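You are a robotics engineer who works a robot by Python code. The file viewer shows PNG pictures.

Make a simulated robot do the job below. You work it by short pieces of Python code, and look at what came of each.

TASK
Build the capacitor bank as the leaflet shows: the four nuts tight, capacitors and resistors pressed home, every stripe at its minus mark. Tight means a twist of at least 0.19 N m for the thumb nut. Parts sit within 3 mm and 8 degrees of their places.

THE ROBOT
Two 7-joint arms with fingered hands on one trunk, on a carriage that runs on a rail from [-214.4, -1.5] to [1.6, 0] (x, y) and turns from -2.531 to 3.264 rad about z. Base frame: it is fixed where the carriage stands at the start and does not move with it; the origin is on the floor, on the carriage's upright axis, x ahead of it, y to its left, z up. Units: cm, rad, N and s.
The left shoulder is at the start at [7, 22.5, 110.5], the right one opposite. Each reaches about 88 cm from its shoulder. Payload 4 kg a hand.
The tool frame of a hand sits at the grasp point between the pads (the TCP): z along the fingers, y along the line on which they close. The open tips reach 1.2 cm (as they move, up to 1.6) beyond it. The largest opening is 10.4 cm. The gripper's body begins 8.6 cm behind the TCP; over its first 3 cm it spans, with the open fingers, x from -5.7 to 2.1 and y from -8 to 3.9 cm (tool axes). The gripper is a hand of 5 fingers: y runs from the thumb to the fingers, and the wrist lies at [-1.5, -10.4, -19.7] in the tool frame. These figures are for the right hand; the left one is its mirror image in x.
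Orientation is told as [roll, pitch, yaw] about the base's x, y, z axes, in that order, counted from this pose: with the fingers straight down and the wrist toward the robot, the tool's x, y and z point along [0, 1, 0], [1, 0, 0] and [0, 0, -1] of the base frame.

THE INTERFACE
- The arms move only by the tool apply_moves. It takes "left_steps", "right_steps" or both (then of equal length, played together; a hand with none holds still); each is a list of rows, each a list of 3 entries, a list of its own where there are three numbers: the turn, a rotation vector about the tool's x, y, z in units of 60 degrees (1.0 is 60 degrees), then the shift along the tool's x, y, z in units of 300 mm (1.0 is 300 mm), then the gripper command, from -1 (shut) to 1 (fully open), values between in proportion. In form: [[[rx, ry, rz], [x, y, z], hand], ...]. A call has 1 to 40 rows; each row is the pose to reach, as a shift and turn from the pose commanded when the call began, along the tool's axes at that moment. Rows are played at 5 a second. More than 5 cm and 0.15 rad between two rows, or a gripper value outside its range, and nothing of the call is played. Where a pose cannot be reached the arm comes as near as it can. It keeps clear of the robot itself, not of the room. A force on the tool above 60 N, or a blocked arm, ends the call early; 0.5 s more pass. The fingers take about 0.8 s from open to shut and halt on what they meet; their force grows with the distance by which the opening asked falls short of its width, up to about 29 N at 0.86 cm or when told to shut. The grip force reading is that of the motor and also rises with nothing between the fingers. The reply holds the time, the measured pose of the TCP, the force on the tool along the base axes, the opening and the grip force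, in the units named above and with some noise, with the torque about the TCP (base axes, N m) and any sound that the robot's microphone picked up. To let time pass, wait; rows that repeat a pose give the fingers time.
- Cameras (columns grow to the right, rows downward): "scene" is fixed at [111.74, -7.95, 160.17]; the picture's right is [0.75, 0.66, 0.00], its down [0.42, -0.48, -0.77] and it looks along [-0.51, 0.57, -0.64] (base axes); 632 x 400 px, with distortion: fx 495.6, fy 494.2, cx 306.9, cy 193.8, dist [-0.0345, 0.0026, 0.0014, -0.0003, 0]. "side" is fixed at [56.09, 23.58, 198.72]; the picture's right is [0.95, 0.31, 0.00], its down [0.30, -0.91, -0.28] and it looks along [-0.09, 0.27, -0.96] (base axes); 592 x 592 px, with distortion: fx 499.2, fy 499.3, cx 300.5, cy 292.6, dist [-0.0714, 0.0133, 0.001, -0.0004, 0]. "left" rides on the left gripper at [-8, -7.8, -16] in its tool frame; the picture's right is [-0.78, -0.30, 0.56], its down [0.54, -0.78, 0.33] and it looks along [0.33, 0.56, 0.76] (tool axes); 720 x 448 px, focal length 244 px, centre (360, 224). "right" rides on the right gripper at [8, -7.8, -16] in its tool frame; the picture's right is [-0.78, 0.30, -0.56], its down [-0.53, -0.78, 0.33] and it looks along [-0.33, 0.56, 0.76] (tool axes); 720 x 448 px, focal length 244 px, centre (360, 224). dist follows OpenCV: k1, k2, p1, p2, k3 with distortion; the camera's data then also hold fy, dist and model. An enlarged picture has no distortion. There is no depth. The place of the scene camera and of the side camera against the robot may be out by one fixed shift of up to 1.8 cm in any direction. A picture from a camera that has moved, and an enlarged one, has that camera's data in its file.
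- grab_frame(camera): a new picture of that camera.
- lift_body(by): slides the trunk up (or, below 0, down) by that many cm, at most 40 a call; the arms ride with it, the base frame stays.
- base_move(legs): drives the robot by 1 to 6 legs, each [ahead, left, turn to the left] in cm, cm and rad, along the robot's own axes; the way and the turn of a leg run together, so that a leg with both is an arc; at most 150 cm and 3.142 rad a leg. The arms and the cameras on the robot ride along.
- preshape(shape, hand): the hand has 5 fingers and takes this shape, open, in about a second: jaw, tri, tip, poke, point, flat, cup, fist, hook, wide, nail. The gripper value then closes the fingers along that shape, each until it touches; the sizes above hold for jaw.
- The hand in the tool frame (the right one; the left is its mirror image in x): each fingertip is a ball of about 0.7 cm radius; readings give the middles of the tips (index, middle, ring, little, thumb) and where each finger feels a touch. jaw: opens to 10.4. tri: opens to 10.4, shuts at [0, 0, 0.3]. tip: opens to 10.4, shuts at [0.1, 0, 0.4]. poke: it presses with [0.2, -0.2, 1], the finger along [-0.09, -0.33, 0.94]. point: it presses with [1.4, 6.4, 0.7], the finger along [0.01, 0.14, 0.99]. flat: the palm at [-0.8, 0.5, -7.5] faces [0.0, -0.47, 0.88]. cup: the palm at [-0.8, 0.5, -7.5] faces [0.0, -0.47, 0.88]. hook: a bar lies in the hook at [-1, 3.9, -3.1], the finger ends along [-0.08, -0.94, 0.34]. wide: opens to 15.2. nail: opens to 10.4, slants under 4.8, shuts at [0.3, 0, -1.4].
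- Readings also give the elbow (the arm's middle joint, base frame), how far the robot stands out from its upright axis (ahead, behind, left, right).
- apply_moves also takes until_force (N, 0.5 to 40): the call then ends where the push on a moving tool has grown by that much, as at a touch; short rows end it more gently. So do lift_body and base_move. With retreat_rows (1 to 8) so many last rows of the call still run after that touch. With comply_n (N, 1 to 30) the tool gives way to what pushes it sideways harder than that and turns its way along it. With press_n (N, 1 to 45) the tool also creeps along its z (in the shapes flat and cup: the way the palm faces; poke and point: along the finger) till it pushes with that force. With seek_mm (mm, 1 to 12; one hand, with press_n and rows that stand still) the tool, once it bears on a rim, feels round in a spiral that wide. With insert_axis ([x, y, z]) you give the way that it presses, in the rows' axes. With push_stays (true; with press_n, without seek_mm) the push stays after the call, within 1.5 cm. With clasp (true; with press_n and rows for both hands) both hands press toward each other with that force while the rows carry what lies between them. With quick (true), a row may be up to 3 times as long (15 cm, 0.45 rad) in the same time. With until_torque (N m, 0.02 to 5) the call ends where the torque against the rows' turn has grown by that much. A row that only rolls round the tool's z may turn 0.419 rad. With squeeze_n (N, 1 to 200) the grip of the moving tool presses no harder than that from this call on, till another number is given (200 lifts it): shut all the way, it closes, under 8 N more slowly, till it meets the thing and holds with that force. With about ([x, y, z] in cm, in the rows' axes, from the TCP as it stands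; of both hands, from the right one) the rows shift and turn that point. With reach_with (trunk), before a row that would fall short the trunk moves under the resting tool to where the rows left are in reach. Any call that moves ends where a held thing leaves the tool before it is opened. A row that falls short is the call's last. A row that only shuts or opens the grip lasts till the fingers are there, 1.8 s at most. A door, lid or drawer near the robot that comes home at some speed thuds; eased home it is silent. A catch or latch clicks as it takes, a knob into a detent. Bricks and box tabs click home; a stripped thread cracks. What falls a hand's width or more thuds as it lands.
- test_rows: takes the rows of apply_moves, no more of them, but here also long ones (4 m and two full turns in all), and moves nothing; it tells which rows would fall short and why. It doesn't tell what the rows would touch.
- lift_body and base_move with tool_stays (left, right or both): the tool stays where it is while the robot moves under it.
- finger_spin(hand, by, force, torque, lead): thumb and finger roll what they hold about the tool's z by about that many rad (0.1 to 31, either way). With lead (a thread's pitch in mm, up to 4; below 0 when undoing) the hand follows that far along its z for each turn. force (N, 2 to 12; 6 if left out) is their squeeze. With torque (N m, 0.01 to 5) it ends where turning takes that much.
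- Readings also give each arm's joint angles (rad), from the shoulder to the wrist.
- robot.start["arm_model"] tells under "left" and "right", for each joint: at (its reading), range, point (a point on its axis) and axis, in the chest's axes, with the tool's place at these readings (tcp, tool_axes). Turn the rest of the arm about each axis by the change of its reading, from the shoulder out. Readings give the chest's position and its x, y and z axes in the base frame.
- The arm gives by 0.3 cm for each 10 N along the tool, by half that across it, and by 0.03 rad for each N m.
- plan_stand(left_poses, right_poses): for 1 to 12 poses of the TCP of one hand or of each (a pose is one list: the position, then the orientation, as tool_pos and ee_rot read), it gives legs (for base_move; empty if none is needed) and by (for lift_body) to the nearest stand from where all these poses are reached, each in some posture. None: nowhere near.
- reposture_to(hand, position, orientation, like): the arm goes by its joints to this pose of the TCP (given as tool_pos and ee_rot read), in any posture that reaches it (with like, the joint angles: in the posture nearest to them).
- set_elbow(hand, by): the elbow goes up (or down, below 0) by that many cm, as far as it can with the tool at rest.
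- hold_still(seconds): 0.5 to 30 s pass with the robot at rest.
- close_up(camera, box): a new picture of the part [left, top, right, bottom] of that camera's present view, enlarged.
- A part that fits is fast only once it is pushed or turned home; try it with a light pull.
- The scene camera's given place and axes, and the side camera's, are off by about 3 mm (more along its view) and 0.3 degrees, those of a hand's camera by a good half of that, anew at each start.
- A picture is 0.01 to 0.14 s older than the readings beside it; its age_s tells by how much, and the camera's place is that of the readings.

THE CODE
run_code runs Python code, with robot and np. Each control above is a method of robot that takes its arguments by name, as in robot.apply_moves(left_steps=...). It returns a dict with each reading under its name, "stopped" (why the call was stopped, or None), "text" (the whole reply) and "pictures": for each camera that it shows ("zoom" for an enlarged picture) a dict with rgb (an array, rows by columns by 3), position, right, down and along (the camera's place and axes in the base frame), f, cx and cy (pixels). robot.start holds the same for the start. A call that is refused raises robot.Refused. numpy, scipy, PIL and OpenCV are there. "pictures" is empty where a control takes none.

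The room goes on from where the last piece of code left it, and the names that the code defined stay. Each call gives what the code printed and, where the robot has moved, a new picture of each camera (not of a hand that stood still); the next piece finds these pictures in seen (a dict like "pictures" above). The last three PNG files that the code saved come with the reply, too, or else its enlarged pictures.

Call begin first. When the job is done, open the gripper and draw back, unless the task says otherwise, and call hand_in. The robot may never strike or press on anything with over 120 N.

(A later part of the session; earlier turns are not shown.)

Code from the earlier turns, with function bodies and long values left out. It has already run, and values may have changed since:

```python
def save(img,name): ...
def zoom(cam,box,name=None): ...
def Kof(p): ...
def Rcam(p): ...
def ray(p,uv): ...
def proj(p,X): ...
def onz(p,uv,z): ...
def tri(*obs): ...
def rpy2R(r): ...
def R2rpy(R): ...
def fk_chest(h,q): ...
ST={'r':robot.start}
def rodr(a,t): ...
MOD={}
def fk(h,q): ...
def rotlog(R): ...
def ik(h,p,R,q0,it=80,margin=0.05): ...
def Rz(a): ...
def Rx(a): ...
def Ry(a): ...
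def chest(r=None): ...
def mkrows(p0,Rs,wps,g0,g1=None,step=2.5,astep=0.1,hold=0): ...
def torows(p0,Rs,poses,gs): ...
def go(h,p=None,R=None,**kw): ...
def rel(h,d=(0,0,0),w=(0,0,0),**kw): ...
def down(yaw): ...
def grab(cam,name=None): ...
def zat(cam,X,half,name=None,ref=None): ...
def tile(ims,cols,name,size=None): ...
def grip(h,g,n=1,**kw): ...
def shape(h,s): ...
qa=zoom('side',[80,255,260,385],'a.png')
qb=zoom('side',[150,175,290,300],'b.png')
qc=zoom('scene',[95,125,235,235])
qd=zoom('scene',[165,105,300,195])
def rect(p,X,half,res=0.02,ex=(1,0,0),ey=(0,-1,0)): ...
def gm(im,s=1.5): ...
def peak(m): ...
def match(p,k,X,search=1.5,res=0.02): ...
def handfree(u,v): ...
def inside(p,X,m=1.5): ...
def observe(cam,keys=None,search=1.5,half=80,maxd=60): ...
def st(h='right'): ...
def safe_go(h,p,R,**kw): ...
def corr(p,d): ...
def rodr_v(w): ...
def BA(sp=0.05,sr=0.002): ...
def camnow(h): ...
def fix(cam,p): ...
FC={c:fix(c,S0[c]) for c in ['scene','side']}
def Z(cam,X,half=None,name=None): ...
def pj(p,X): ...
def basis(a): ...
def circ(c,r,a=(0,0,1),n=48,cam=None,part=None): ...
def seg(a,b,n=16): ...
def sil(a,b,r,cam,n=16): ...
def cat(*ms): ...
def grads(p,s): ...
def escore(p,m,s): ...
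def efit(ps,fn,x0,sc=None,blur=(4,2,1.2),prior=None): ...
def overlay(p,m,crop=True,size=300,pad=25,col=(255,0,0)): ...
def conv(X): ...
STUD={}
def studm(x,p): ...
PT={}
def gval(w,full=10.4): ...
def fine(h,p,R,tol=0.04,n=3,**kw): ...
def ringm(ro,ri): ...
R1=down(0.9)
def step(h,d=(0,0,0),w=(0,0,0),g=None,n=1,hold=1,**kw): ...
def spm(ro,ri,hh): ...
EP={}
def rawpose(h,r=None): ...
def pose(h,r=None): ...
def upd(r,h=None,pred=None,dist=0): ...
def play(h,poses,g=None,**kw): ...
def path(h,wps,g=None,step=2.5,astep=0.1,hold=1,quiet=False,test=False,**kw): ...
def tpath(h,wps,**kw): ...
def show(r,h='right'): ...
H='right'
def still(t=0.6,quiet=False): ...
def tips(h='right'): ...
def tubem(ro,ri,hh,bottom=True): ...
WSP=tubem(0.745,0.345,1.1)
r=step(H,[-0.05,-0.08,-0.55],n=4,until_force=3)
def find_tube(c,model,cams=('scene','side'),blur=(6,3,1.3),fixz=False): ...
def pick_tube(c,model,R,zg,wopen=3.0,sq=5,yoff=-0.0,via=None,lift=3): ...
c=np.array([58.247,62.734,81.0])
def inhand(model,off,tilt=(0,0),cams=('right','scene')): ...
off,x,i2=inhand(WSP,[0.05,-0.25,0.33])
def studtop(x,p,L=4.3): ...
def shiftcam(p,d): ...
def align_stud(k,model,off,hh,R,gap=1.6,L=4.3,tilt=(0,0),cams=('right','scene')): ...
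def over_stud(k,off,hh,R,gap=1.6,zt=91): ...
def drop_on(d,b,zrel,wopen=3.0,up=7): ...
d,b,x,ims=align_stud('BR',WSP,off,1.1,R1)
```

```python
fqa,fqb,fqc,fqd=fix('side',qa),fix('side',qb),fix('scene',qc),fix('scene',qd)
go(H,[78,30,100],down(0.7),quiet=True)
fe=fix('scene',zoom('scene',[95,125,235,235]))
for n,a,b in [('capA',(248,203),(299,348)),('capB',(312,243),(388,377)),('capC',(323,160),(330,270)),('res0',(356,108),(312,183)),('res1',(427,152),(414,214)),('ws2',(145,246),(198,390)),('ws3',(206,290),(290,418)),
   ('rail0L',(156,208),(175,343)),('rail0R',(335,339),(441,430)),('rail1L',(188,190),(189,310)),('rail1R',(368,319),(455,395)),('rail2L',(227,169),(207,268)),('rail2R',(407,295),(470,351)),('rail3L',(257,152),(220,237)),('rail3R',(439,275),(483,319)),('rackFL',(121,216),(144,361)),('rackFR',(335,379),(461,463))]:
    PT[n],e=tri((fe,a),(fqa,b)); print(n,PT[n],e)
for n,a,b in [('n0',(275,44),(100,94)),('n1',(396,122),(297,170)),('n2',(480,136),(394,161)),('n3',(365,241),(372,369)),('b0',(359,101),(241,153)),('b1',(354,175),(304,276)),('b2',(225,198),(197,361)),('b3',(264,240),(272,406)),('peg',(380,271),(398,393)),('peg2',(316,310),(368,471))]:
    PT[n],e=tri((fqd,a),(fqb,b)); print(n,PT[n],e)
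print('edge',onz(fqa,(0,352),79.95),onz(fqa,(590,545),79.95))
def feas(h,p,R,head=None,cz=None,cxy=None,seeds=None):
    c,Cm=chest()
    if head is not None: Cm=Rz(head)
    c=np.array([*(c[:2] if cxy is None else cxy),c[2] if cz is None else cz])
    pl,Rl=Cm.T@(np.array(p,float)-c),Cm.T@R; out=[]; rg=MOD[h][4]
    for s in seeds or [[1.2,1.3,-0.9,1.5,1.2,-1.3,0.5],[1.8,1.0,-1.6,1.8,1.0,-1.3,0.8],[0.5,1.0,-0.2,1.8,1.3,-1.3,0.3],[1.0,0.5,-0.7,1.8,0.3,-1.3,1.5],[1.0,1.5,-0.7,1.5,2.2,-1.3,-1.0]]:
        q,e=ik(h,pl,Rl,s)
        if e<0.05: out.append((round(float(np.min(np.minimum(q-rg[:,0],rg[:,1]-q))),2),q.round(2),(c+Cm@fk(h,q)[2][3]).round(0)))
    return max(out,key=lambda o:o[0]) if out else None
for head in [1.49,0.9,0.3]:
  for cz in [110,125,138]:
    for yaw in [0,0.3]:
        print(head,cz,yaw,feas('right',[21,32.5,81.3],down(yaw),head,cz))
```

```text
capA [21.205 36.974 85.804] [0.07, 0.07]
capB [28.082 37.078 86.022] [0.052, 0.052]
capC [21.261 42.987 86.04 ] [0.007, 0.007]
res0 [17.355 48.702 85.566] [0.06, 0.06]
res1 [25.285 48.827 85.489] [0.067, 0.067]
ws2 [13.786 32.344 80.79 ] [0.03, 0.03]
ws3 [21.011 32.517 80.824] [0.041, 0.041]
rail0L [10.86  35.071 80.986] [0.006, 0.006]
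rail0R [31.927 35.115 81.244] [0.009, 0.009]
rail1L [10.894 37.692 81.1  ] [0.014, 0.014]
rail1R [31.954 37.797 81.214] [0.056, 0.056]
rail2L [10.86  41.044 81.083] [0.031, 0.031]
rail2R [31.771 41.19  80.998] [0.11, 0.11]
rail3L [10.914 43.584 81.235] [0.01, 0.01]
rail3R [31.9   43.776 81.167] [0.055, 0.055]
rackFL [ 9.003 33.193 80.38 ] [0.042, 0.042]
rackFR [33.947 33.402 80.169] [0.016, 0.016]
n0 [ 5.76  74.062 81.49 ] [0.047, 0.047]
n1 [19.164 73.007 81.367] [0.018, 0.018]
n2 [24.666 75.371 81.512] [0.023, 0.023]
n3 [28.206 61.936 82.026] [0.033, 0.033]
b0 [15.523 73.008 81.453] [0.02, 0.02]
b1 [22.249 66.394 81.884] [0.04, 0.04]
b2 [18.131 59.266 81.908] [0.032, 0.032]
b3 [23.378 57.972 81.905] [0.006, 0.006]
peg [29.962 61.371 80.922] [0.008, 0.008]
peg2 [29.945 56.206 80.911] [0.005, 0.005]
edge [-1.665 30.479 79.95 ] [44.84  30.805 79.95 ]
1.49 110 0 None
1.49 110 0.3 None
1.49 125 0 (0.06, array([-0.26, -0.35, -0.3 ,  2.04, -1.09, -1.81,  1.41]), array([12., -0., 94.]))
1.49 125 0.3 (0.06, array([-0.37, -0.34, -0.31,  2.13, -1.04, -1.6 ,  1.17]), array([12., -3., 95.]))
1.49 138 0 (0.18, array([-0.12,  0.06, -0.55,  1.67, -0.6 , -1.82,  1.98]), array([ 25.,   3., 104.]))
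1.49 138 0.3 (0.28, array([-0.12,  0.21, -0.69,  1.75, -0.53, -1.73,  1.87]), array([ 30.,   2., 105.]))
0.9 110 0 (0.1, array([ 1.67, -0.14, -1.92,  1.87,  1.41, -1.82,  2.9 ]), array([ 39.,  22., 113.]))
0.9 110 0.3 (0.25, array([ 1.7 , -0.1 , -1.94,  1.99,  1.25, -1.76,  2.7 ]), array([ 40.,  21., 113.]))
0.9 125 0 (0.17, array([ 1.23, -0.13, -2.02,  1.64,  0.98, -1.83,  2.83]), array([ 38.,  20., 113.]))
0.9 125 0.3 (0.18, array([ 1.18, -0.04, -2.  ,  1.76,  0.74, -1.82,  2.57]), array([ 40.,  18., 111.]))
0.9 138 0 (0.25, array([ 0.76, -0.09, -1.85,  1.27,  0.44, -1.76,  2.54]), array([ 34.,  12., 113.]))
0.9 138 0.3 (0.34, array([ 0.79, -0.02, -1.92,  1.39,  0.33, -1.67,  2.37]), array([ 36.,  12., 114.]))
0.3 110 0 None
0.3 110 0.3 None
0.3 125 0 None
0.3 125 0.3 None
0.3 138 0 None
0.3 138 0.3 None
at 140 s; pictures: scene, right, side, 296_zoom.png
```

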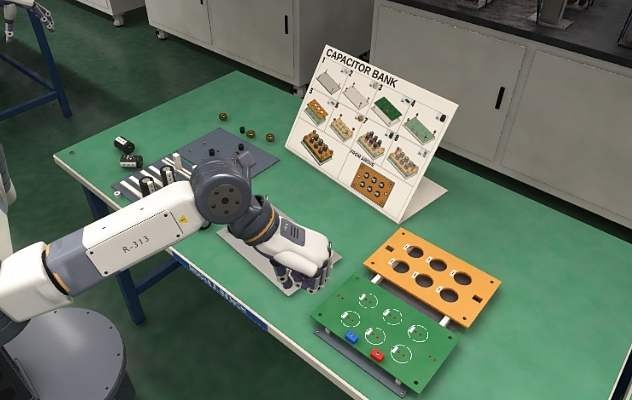

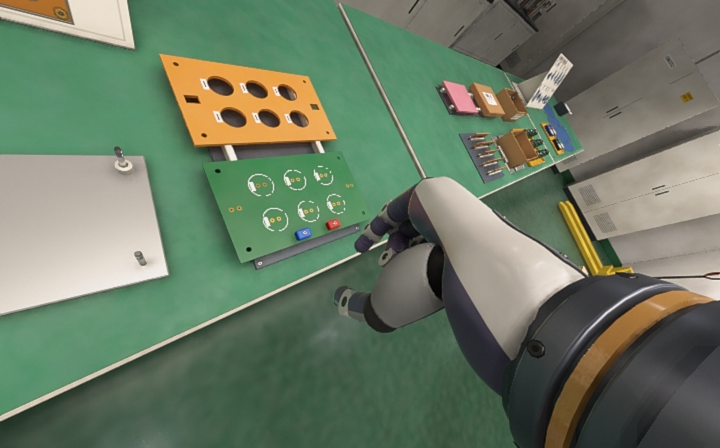

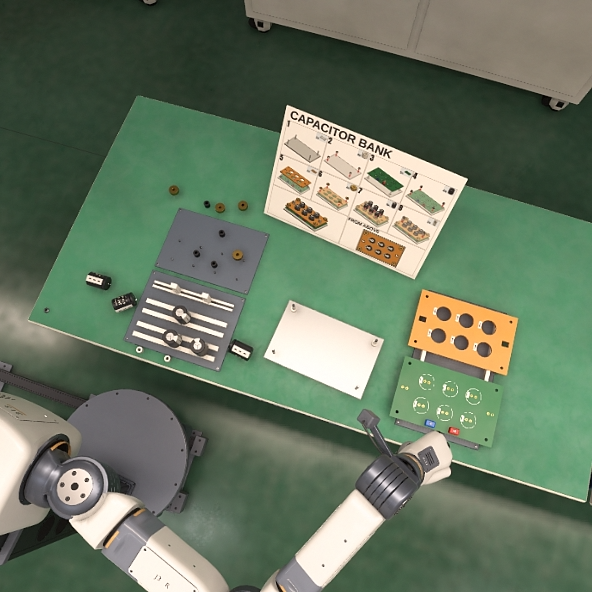

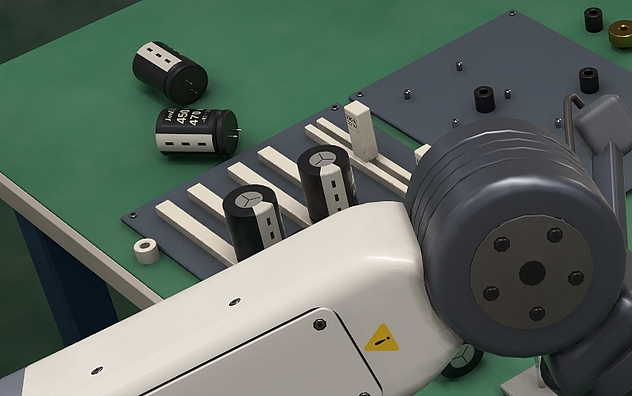

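```python
for bx in [-10,-20,-30,-40]:
  for head in [1.49,1.1]:
    for cz in [118,130]:
        a=[feas('right',p,down(y),head,cz,(bx,0)) for p,y in [([21,32.5,81.3],0),([13.8,32.3,81.3],0),([65.6,39.6,82],0.7)]]
        print(bx,head,cz,[None if o is None else (o[0],o[1].tolist()) for o in a[:2]],None if a[2] is None else a[2][0])
p=grab('left','a.png')
```

```text
-10 1.49 118 [(0.05, [1.22, 0.92, -1.84, 2.29, 0.92, -1.96, 2.95]), None] 1.08
-10 1.49 130 [(0.12, [-0.19, 0.2, -0.29, 2.01, -0.52, -1.89, 1.67]), (0.11, [-0.2, -0.0, -0.37, 1.97, -0.74, -1.9, 1.65])] 0.96
-10 1.1 118 [(0.15, [1.53, 0.36, -2.08, 2.0, 1.1, -1.73, 2.85]), (0.06, [1.35, 0.22, -1.91, 1.97, 1.07, -1.94, 2.92])] 0.96
-10 1.1 130 [(0.17, [0.96, 0.41, -1.76, 1.75, 0.58, -1.84, 2.59]), (0.19, [-0.08, -0.21, -0.57, 1.71, -0.88, -1.75, 1.5])] 0.56
-20 1.49 118 [(0.22, [1.21, 1.24, -1.81, 2.26, 0.77, -1.78, 2.64]), (0.11, [1.28, 1.01, -1.91, 2.3, 0.89, -1.89, 2.89])] 0.63
-20 1.49 130 [(0.31, [0.53, 1.07, -1.32, 1.98, 0.46, -1.7, 2.54]), (0.15, [0.92, 0.9, -1.81, 2.01, 0.63, -1.75, 2.85])] None
-20 1.1 118 [(0.17, [1.26, 0.7, -1.74, 1.98, 0.78, -1.84, 2.44]), (0.19, [1.57, 0.41, -2.14, 2.01, 1.09, -1.67, 2.82])] None
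-20 1.1 130 [(0.35, [1.02, 0.61, -1.77, 1.72, 0.58, -1.66, 2.45]), (0.21, [0.97, 0.48, -1.77, 1.76, 0.58, -1.79, 2.56])] None
-30 1.49 118 [(0.38, [0.71, 1.46, -1.24, 2.13, 0.69, -1.6, 2.32]), (0.27, [1.24, 1.31, -1.84, 2.24, 0.75, -1.72, 2.57])] None
-30 1.49 130 [(0.58, [0.56, 1.26, -1.34, 1.86, 0.51, -1.43, 2.42]), (0.38, [0.54, 1.14, -1.33, 1.96, 0.47, -1.62, 2.52])] None
-30 1.1 118 [(0.36, [1.28, 0.88, -1.73, 1.87, 0.74, -1.65, 2.21]), (0.21, [1.25, 0.76, -1.72, 1.96, 0.75, -1.8, 2.37])] None
-30 1.1 130 [(0.56, [1.08, 0.76, -1.78, 1.61, 0.59, -1.45, 2.28]), (0.41, [1.04, 0.66, -1.78, 1.71, 0.58, -1.6, 2.41])] None
-40 1.49 118 [(0.6, [0.71, 1.58, -1.26, 1.91, 0.74, -1.33, 2.12]), (0.43, [0.71, 1.51, -1.25, 2.08, 0.7, -1.52, 2.27])] None
-40 1.49 130 [(0.75, [0.58, 1.35, -1.35, 1.66, 0.58, -1.18, 2.25]), (0.62, [0.56, 1.3, -1.34, 1.82, 0.53, -1.36, 2.38])] None
-40 1.1 118 [(0.57, [1.32, 0.97, -1.73, 1.66, 0.76, -1.44, 1.99]), (0.42, [1.3, 0.92, -1.73, 1.82, 0.74, -1.59, 2.15])] None
-40 1.1 130 [(0.77, [1.11, 0.83, -1.77, 1.4, 0.64, -1.24, 2.09]), (0.61, [1.09, 0.79, -1.78, 1.57, 0.6, -1.39, 2.24])] None
at 140 s; pictures: a.png
```

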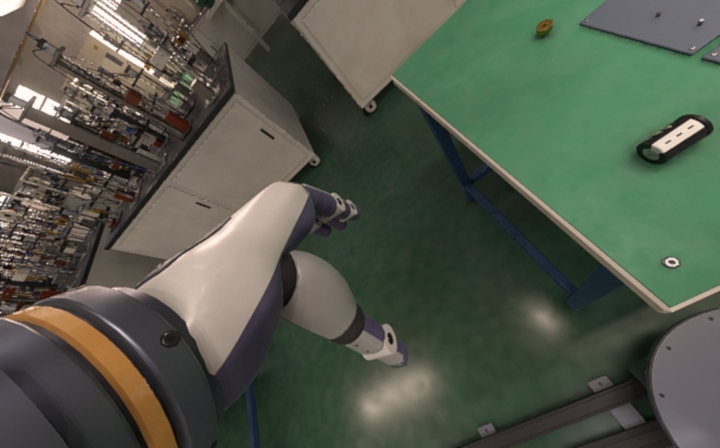

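```python
print(onz(FC['scene'],(48,62),0),onz(FC['scene'],(120,25),0))
zoom('scene',[0,0,200,125],'a.png')
pl,Rl=pose('left')
go('left',pl+[0,-5,6],down(3.1),test=True)
r=go('left',pl+[0,-5,6],down(2.7)); st('left')
```

```text
[-261.816  122.363    0.   ] [-285.361  198.677    0.   ]
every row is in reach
left fingertips at the last pose, as now bent (base frame): [[-41.6, 37.8, 111.7], [-41.8, 36.1, 111.7], [-41.9, 34.4, 112.1], [-41.7, 32.9, 114.0], [-29.9, 36.7, 111.8]]
t=143.2 left p=[-35.81  36.97 112.1 ] rpy=[0.    0.002 2.704] F=[0.2, -0.3, -0.4] T=[-0.03, 0.02, 0.0] w=10.37 gf=0.0
   q [0.161, 2.004, 0.496, 2.241, 1.7, -1.998, 1.841] elbow [-50.75, 10.81, 124.45] chest [1.52, 0.06, 109.14]
at 143 s; pictures: scene, left, side, a.png
```

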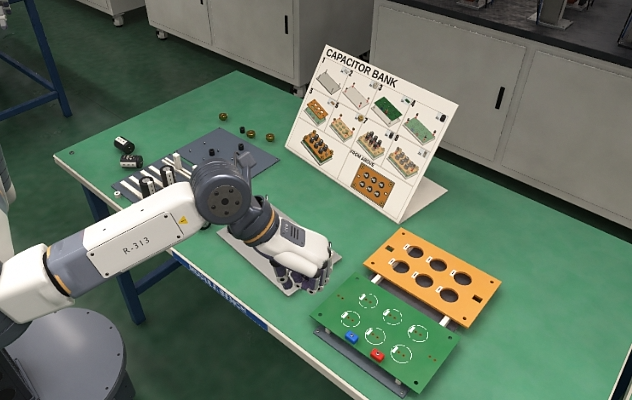

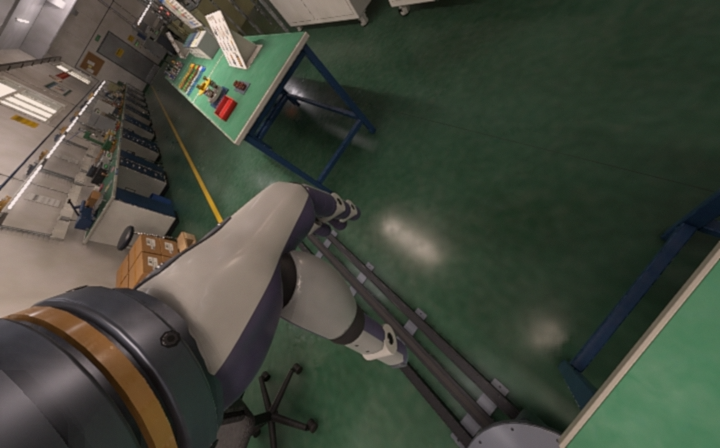

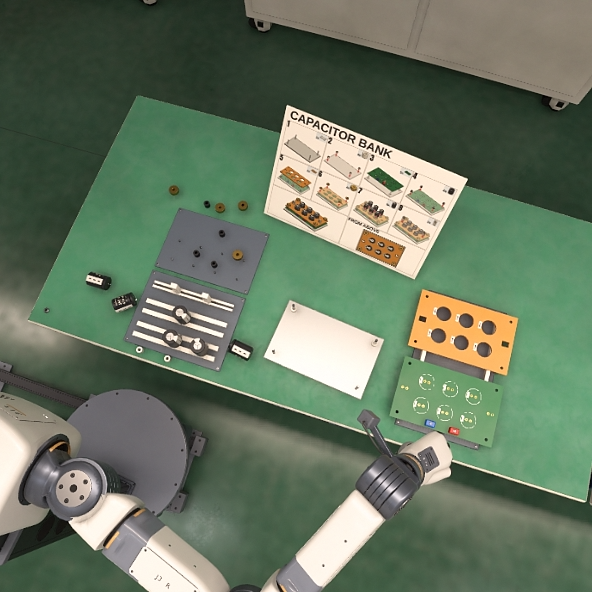

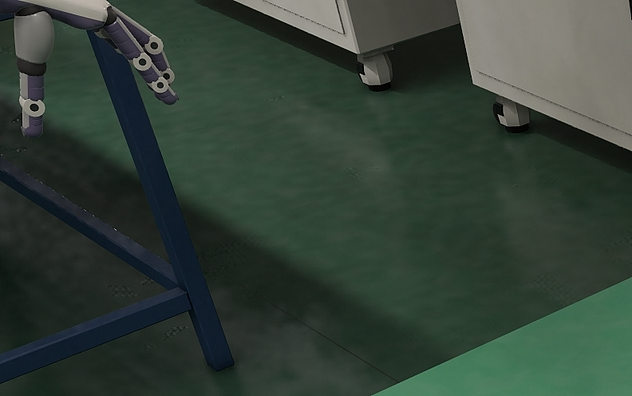

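```python
go('left',pl+[0,-5,6],down(1.5),quiet=True)
def bxy():
    r=ST['r']; c,Cm=chest(); return np.array([c[0],c[1],np.arctan2(Cm[1,0],Cm[0,0])])
def reset_ep(r):
    EP.clear(); return upd(r)
def drive(x=None,head=None):
    b=bxy(); legs=[]
    if x is not None:
        d=np.array([x-b[0],(x-b[0])*1.5/216]); c,s=np.cos(b[2]),np.sin(b[2]); legs.append([float(c*d[0]+s*d[1]),float(-s*d[0]+c*d[1]),0])
    if head is not None: legs.append([0,0,float(head-b[2])])
    r=reset_ep(robot.base_move(legs=legs)); print('base',bxy(),r['stopped']); return r
def trunk(z):
    r=reset_ep(robot.lift_body(by=float(z-chest()[0][2]))); print('chest',chest()[0],r['stopped']); return r
trunk(121); drive(-35)
c=np.array([21.0,32.5,81.0]); Rp=down(0.0)
tpath(H,[([c[0],c[1],100],Rp),([c[0],c[1],89],Rp)]); st()
x,s,ims=find_tube(c,WSP,('right',),blur=(8,3,1.5),fixz=True); print(x,s); tile(ims,1,'a.png')
```

```text
chest [  1.49   0.12 121.04] None
base [-34.9    -0.23    1.488] None
t=154.9 right p=[21.01 32.5  89.01] rpy=[ 0.005 -0.004  0.   ] F=[0.0, 1.1, 0.2] T=[-0.03, -0.03, 0.0] w=3.19 gf=0.0
   q [1.044, 1.587, -1.461, 2.093, 0.787, -1.538, 2.15] elbow [22.1, 3.42, 120.7] chest [-35.0, -0.25, 120.98]
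[21.132 32.332 81.   ] 5.617189310451502
at 155 s; pictures: scene, right, left, side, a.png
```

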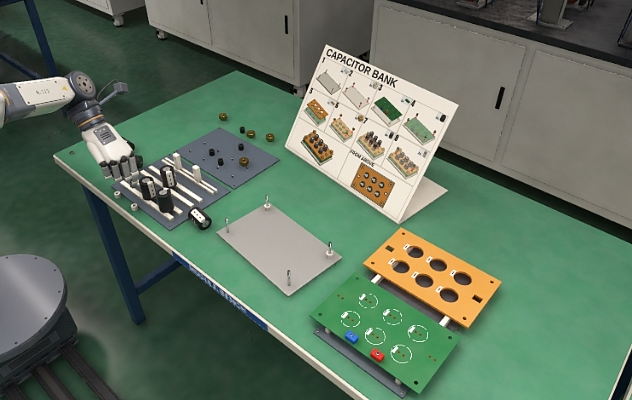

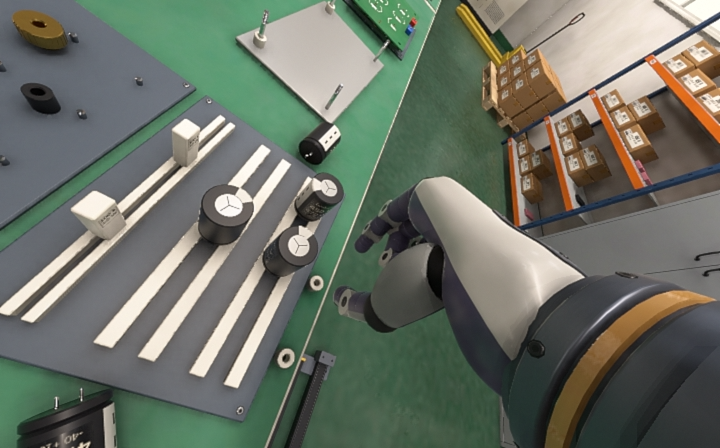

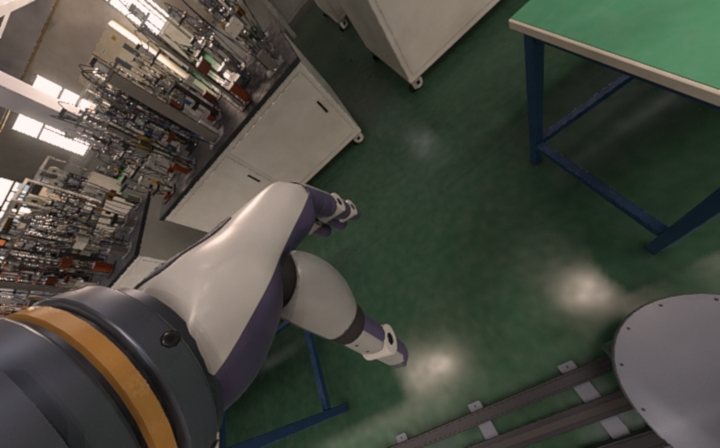

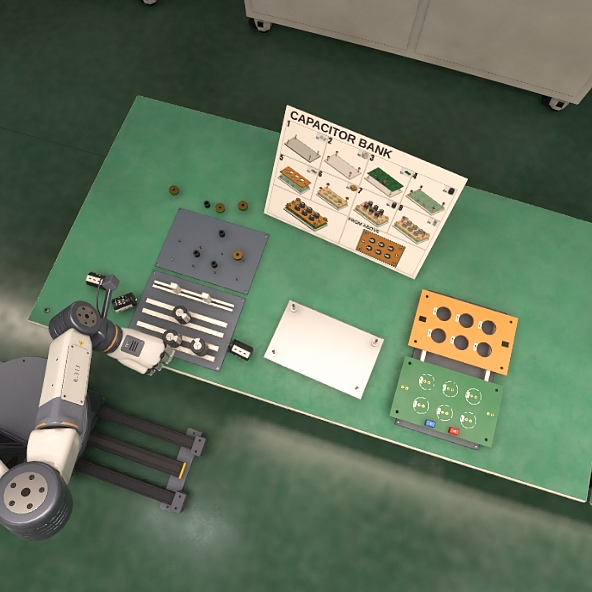

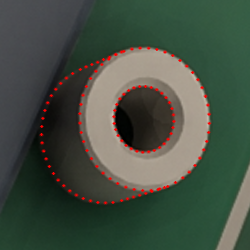

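```python
c=np.array([21.05,32.48,81.0])
r=go(H,[c[0],c[1],83.3],Rp,step=0.5,until_force=3,g=gval(3.0))
x,s,ims=find_tube(c,WSP,('right',),blur=(8,3,1.5),fixz=True); print(x,s)
assert not r['stopped'] and np.linalg.norm(x-c)<0.35
t=np.array([x[0],x[1],81.3])-Rp@[0.03,-0.2,0]
r=go(H,t,Rp,step=0.3,until_force=3)
Z('right',c,None,'b.png')
if not r['stopped']:
    grip(H,-1,squeeze_n=5); still(0.5); step(H,[0,0,1.5],n=4); step(H,[0,-1,6],n=5); still(0.5); print(tips()[[0,4]])
    off,x,i2=inhand(WSP,[0.05,-0.25,0.33]); tile(ims+i2,3,'a.png')
```

```text
t=157.7 right p=[21.11 32.41 83.34] rpy=[-0.004  0.007 -0.001] F=[-0.1, -0.5, -0.8] T=[-0.01, -0.01, -0.01] w=3.19 gf=0.0
[21.201 32.269 81.   ] 4.537346083029633
t=159.5 right p=[21.37 32.2  81.25] rpy=[-0.004  0.005 -0.001] F=[0.3, 0.7, -0.3] T=[0.03, 0.03, 0.0] w=3.19 gf=0.1
t=161.8 right p=[21.36 32.19 81.27] rpy=[-0.004  0.005 -0.001] F=[0.34, 0.37, 0.47] T=[-0.02, 0.0, 0.02] w=0.68 gf=5.3
   right_touch: [[0.0, 0.6, 0.4], -, -, -, [0.13, -0.86, 0.23]]
t=165.3 right p=[21.14 31.18 88.82] rpy=[-0.004  0.005 -0.001] F=[-0.22, 0.1, -0.09] T=[0.03, 0.0, 0.03] w=0.68 gf=5.3
   right_touch: [[0.03, 0.58, 0.51], -, -, -, [0.01, -0.76, 0.21]]
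[[ 0.11  1.11  0.5 ]
 [-0.04 -1.37  0.35]]
in hand [ 0.079 -0.034  0.289] tilt [ 0.016 -0.012] 2.36
at 165 s; pictures: scene, right, side, b.png, a.png
```

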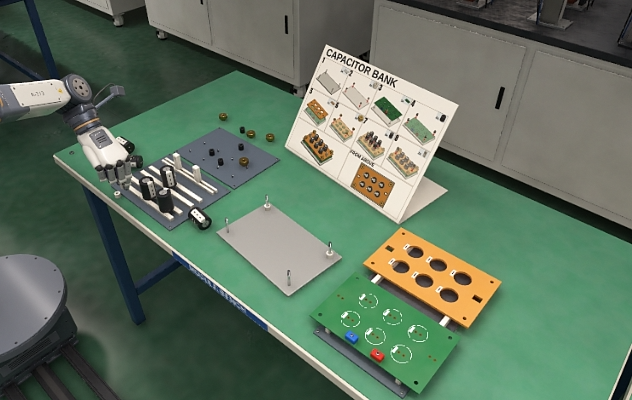

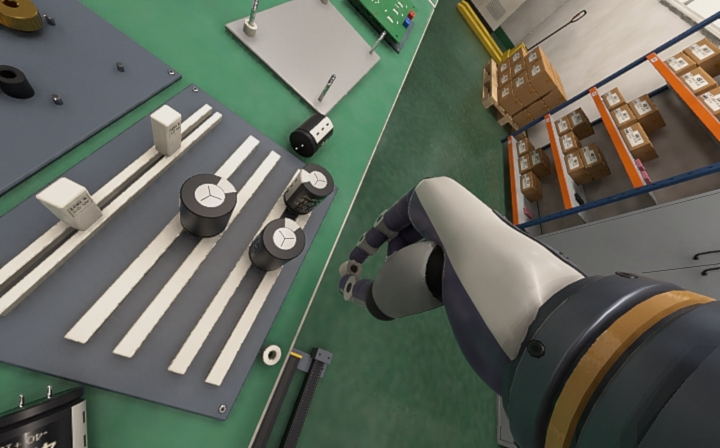

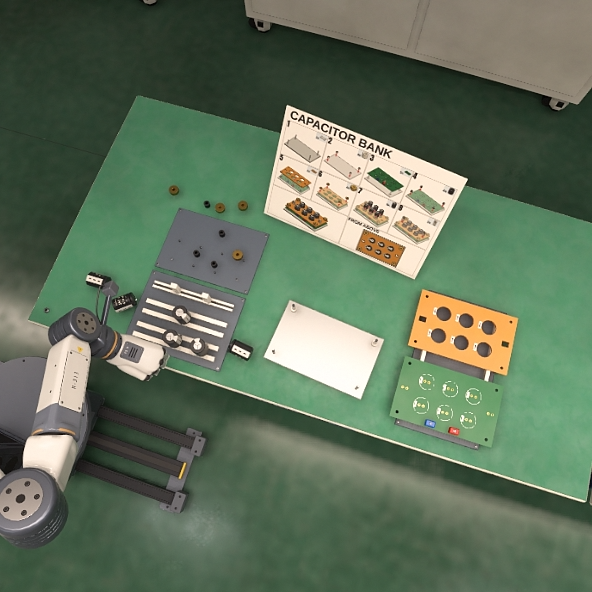

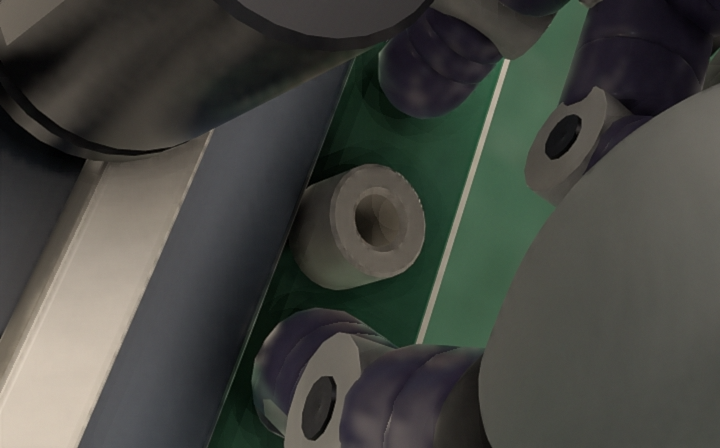

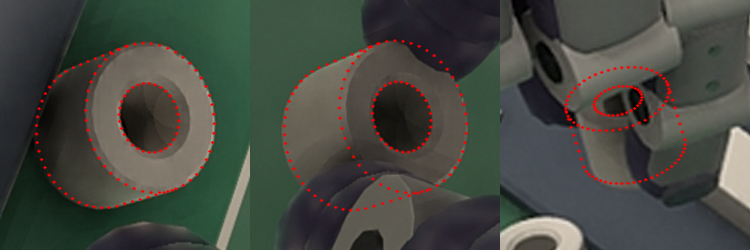

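```python
over_stud('FL',off,1.1,R1,zt=92); st()
d,b,x,ims=align_stud('FL',WSP,off,1.1,R1); tile(ims,2,'a.png')
if np.linalg.norm(d)<0.3: print(drop_on(d,b,80.9,up=9))
```

```text
q [0.944, 1.44, -1.279, 1.002, 1.555, -0.607, 0.204] elbow [21.68, 7.51, 117.94] chest [-35.0, -0.24, 120.98]
stud in hand cam: err [0.011 0.026 0.   ] 4.77
part [44.837 41.684 87.952  0.047  0.05 ] 3.38 bottom [44.785 41.629 86.854] corr [-0.058  0.001]
t=173.0 right p=[44.86 41.63 85.34] rpy=[-0.004 -0.006  0.898] F=[0.8, -0.6, -0.3] T=[0.01, -0.03, 0.0] w=0.83 gf=4.6
   right_touch: [[0.0, 0.63, 0.41], -, -, -, [-0.02, -0.89, 0.2]]
t=176.4 right p=[45.03 41.61 82.41] rpy=[-0.004 -0.006  0.898] F=[-0.4, 0.0, 0.6] T=[0.04, 0.02, 0.01] w=0.96 gf=4.8
   right_touch: [[0.05, 0.46, 0.34], -, -, -, [-0.01, -1.0, 0.36]]
True
at 180 s; pictures: scene, right, side, a.png
```

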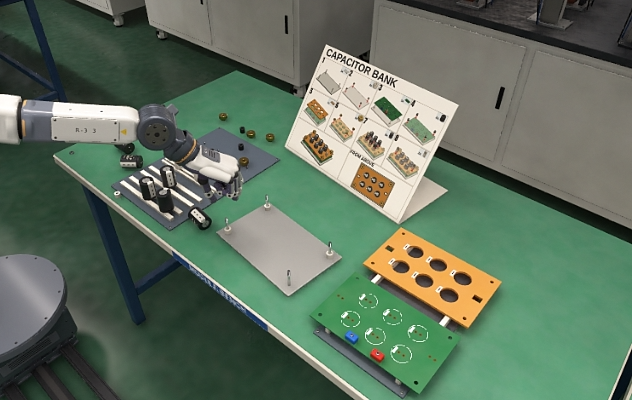

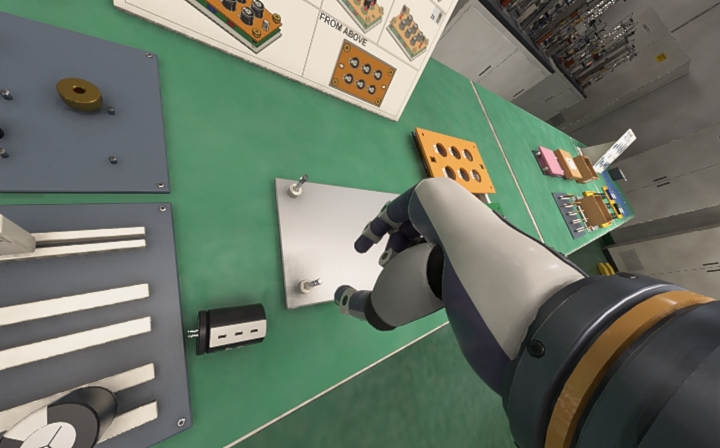

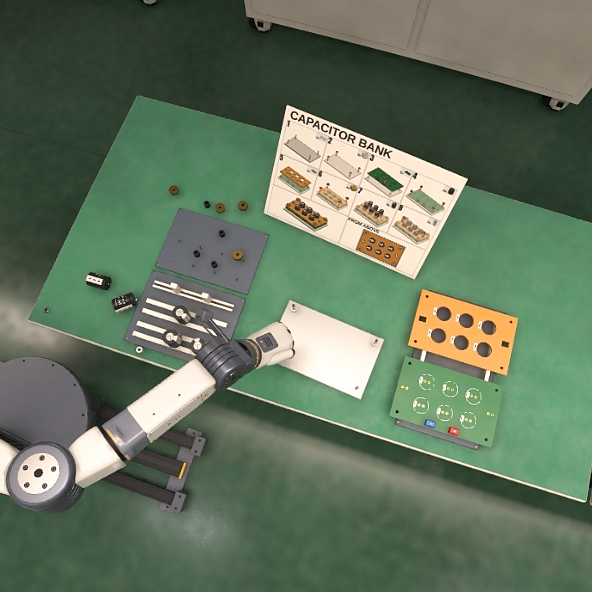

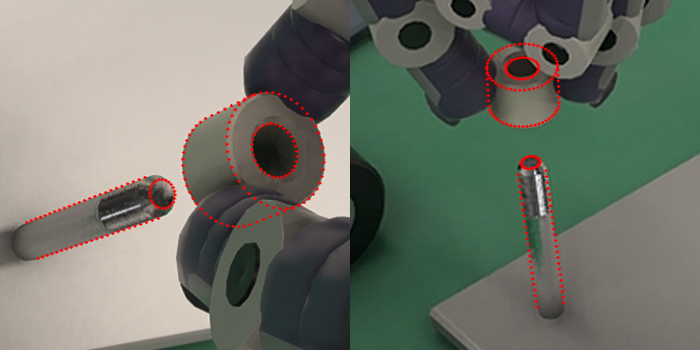

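```python
c=np.array([13.85,32.32,81.0])
tpath(H,[([c[0],c[1],93],Rp),([c[0],c[1],86],Rp)],g=gval(3.0)); st()
r=go(H,[c[0],c[1],83.3],Rp,step=0.5,until_force=3)
x,s,ims=find_tube(c,WSP,('right',),blur=(8,3,1.5),fixz=True); print(x,s)
x2,s,i3=find_tube(c,WSP,('right','scene'),blur=(8,3,1.5)); print(x2,s)
assert not r['stopped'] and np.linalg.norm(x-c)<0.4
t=np.array([x[0],x[1],81.3])-Rp@[0.03,-0.2,0]
r=go(H,t,Rp,step=0.3,until_force=3)
if not r['stopped']:
    grip(H,-1,squeeze_n=5); still(0.5); step(H,[0,0,1.5],n=4); step(H,[0,-1,10],n=6); still(0.5); print(tips()[[0,4]])
    go(H,[25,30,95],R1,quiet=True)
    off,x,i2=inhand(WSP,[0.05,-0.15,0.33]); tile(ims+i3+i2,3,'a.png')
```

```text
t=183.9 right p=[13.82 32.12 86.16] rpy=[-0.005  0.002  0.001] F=[0.7, -0.4, -0.1] T=[0.01, 0.01, -0.03] w=2.91 gf=0.0
   q [0.892, 1.445, -1.403, 2.19, 0.728, -1.665, 2.354] elbow [21.96, 7.06, 117.84] chest [-34.92, -0.17, 121.24]
t=185.6 right p=[13.82 32.28 83.07] rpy=[ 0.    -0.004  0.002] F=[0.5, 0.4, -0.1] T=[-0.01, 0.01, 0.02] w=2.91 gf=0.0
[14.001 32.143 81.   ] 4.607660991887311
[13.961 32.187 81.093] 4.2303070528516304
t=187.4 right p=[14.21 32.1  81.24] rpy=[ 0.    -0.004  0.002] F=[0.1, -0.8, 1.1] T=[0.02, 0.03, -0.01] w=2.91 gf=0.0
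   right_touch: [[0.27, 2.52, 1.37], -, -, -, [0.4, -2.57, 1.19]]
t=188.7 right p=[14.21 32.11 81.24] rpy=[ 0.    -0.004  0.002] F=[0.51, -0.2, 1.32] T=[-0.03, 0.02, 0.01] w=0.94 gf=4.5
   right_touch: [[0.17, 0.7, 0.55], -, -, -, [0.15, -0.78, 0.26]]
t=192.1 right p=[14.33 31.01 92.72] rpy=[ 0.    -0.004  0.002] F=[-0.09, -0.19, -0.36] T=[-0.02, 0.03, 0.0] w=0.66 gf=5.2
   right_touch: [[0.02, 0.67, 0.4], -, -, -, [0.01, -0.7, 0.37]]
[[ 0.1   1.19  0.41]
 [ 0.01 -1.22  0.37]]
in hand [0.135 0.124 0.249] tilt [0.063 0.025] 2.53
at 194 s; pictures: scene, right, side, a.png
```

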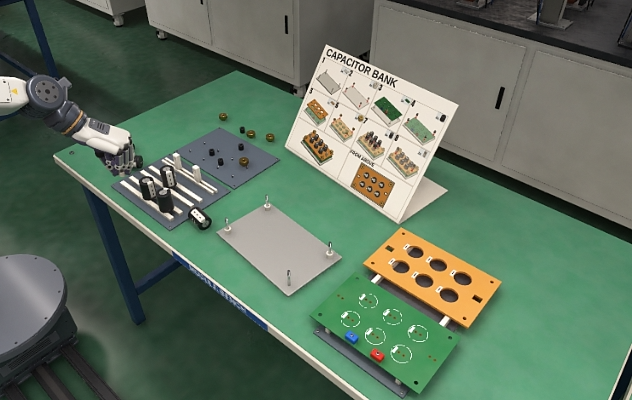

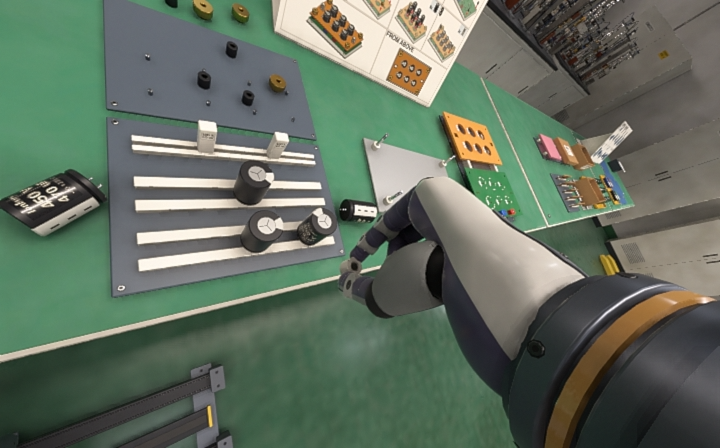

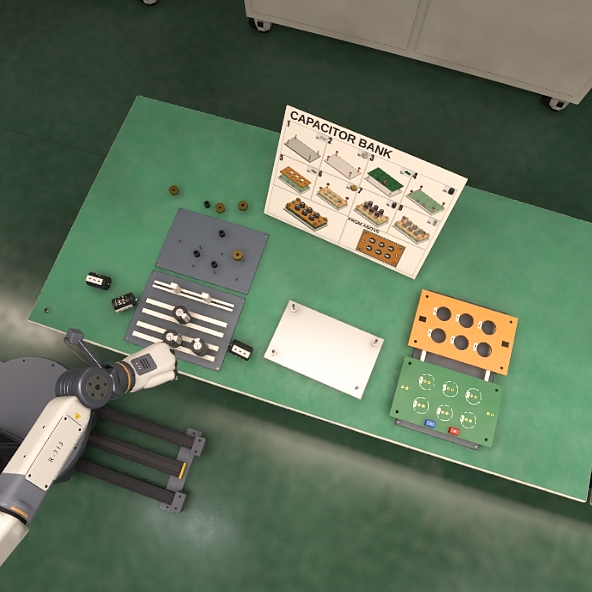

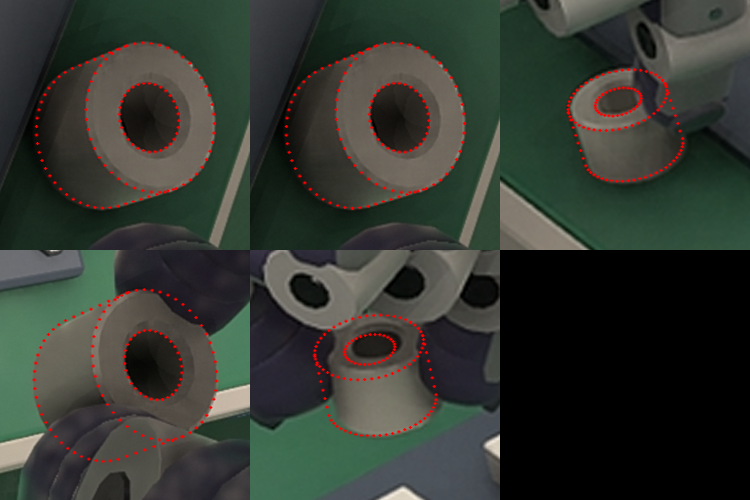

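```python
rel(H,[0,0,9],quiet=True); drive(1.5); trunk(113); show(ST['r'])
off=np.array([0.05,0.0,0.3])
over_stud('FR',off,1.1,R1,zt=92); st()
d,b,x,ims=align_stud('FR',WSP,off,1.1,R1); tile(ims,2,'a.png')
if np.linalg.norm(d)<0.3: print(drop_on(d,b,80.9,up=9))
```

```text
base [1.45  0.01  1.491] None
chest [  1.49   0.01 113.03] None
t=200.1 right p=[61.58 30.51 96.4 ] rpy=[0.004 0.006 0.899] F=[0.7, -0.1, 0.8] T=[-0.03, -0.01, 0.02] w=0.36 gf=5.6
   right_touch: [[0.11, 0.89, 0.51], -, -, -, [0.13, -0.66, 0.46]]
   q [0.827, 1.763, -1.11, 1.806, 1.107, -0.806, 0.937] elbow [57.69, -0.46, 117.14] chest [1.49, 0.04, 113.03]
stud in hand cam: err [ 0.055 -0.065  0.   ] 4.13
part [65.556 39.661 87.597  0.037  0.012] 2.66 bottom [65.515 39.647 86.498] corr [ 0.123 -0.003]
t=206.2 right p=[65.69 39.54 85.36] rpy=[ 0.004 -0.001  0.902] F=[-0.3, -1.1, 0.1] T=[-0.01, 0.02, 0.0] w=0.48 gf=5.1
   right_touch: [[0.15, 0.74, 0.44], -, -, -, [0.21, -0.6, 0.36]]
t=209.6 right p=[65.74 39.52 82.36] rpy=[ 0.004 -0.002  0.902] F=[0.4, -0.2, 0.5] T=[-0.01, 0.01, 0.03] w=0.59 gf=5.0
   right_touch: [[0.09, 0.68, 0.5], -, -, -, [0.2, -0.72, 0.41]]
True
at 213 s; pictures: scene, right, left, side, a.png
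```

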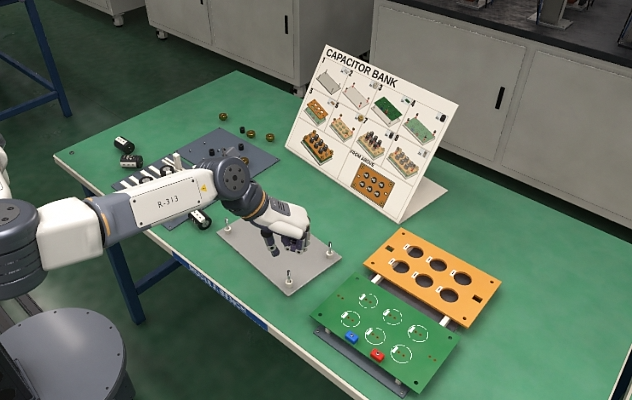

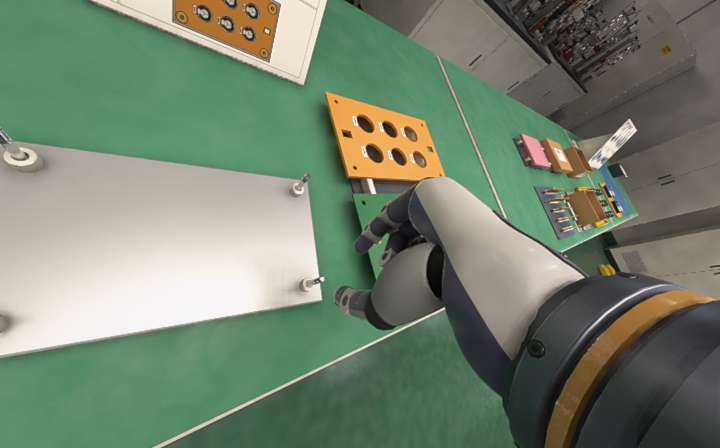

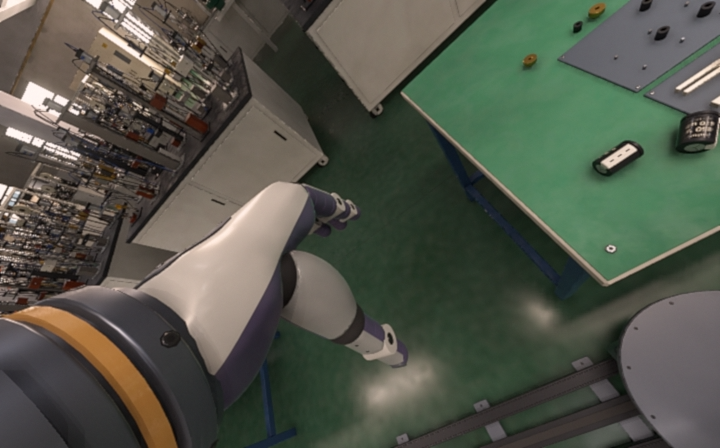

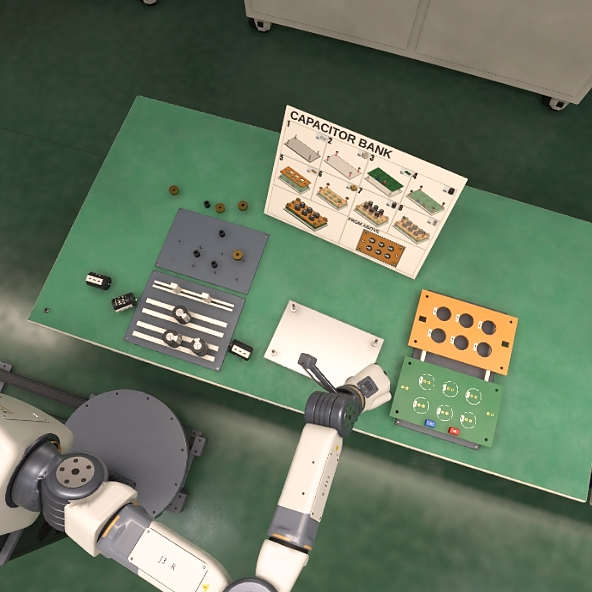

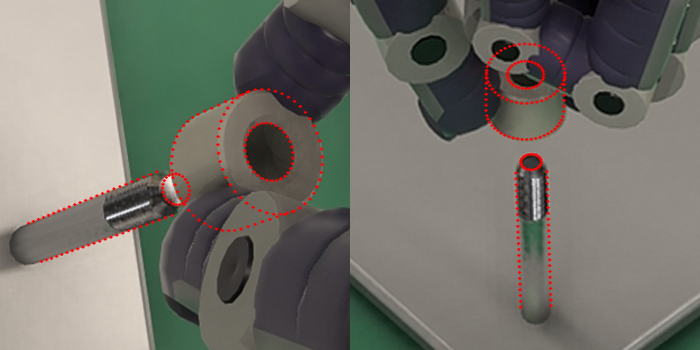

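```python
tpath(H,[([66,36,100],R1),([72,14,100],down(1.2))],quiet=True)
ims=[]
for k in STUD:
    S=STUD[k]; ps=[Z(cam,[S[0],S[1],83]) for cam in['side','scene']]
    y,s=efit(ps,lambda y,p:studtop(y,p,3.2),S[:2],blur=(2.5,1.5,1))
    x,s2=efit(ps,lambda x,p:cat(circ(x-np.array([0,0,0.03]),0.745),sil(x-np.array([0,0,1.1]),x,0.745,p,8),circ(x-np.array([0,0,1.07]),0.745,cam=p,part='near')),[S[0],S[1],81.7],blur=(3,1.5,1))
    print(k,y,y-S[:2],round(s,2),'spacer',x,round(s2,2)); ST['s'+k]=y
    ims+=[overlay(p,cat(studtop(y,p,3.2),circ(x,0.745)),size=250) for p in ps]
tile(ims,4,'a.png')
zs=[Z('side',[86.4,37,82.5]),Z('scene',[86.4,37,82.5])]
tile([rect(zs[0],[86.4,37,83.5],5,0.015),rect(zs[1],[86.4,37,83.5],5,0.015)],2,'b.png')
```

```text
FL [44.704 41.646] [-0.023  0.016] 4.41 spacer [44.739 41.647 81.81 ] 3.43
BL [45.789 53.235] [-0.013  0.005] 3.76 spacer [45.848 53.21  81.79 ] 3.6
BR [66.74  51.228] [0.004 0.001] 3.97 spacer [66.772 51.157 81.798] 3.75
FR [65.627 39.654] [-0.011  0.01 ] 4.89 spacer [65.641 39.665 81.744] 3.61
at 216 s; pictures: scene, right, side, a.png, b.png
```

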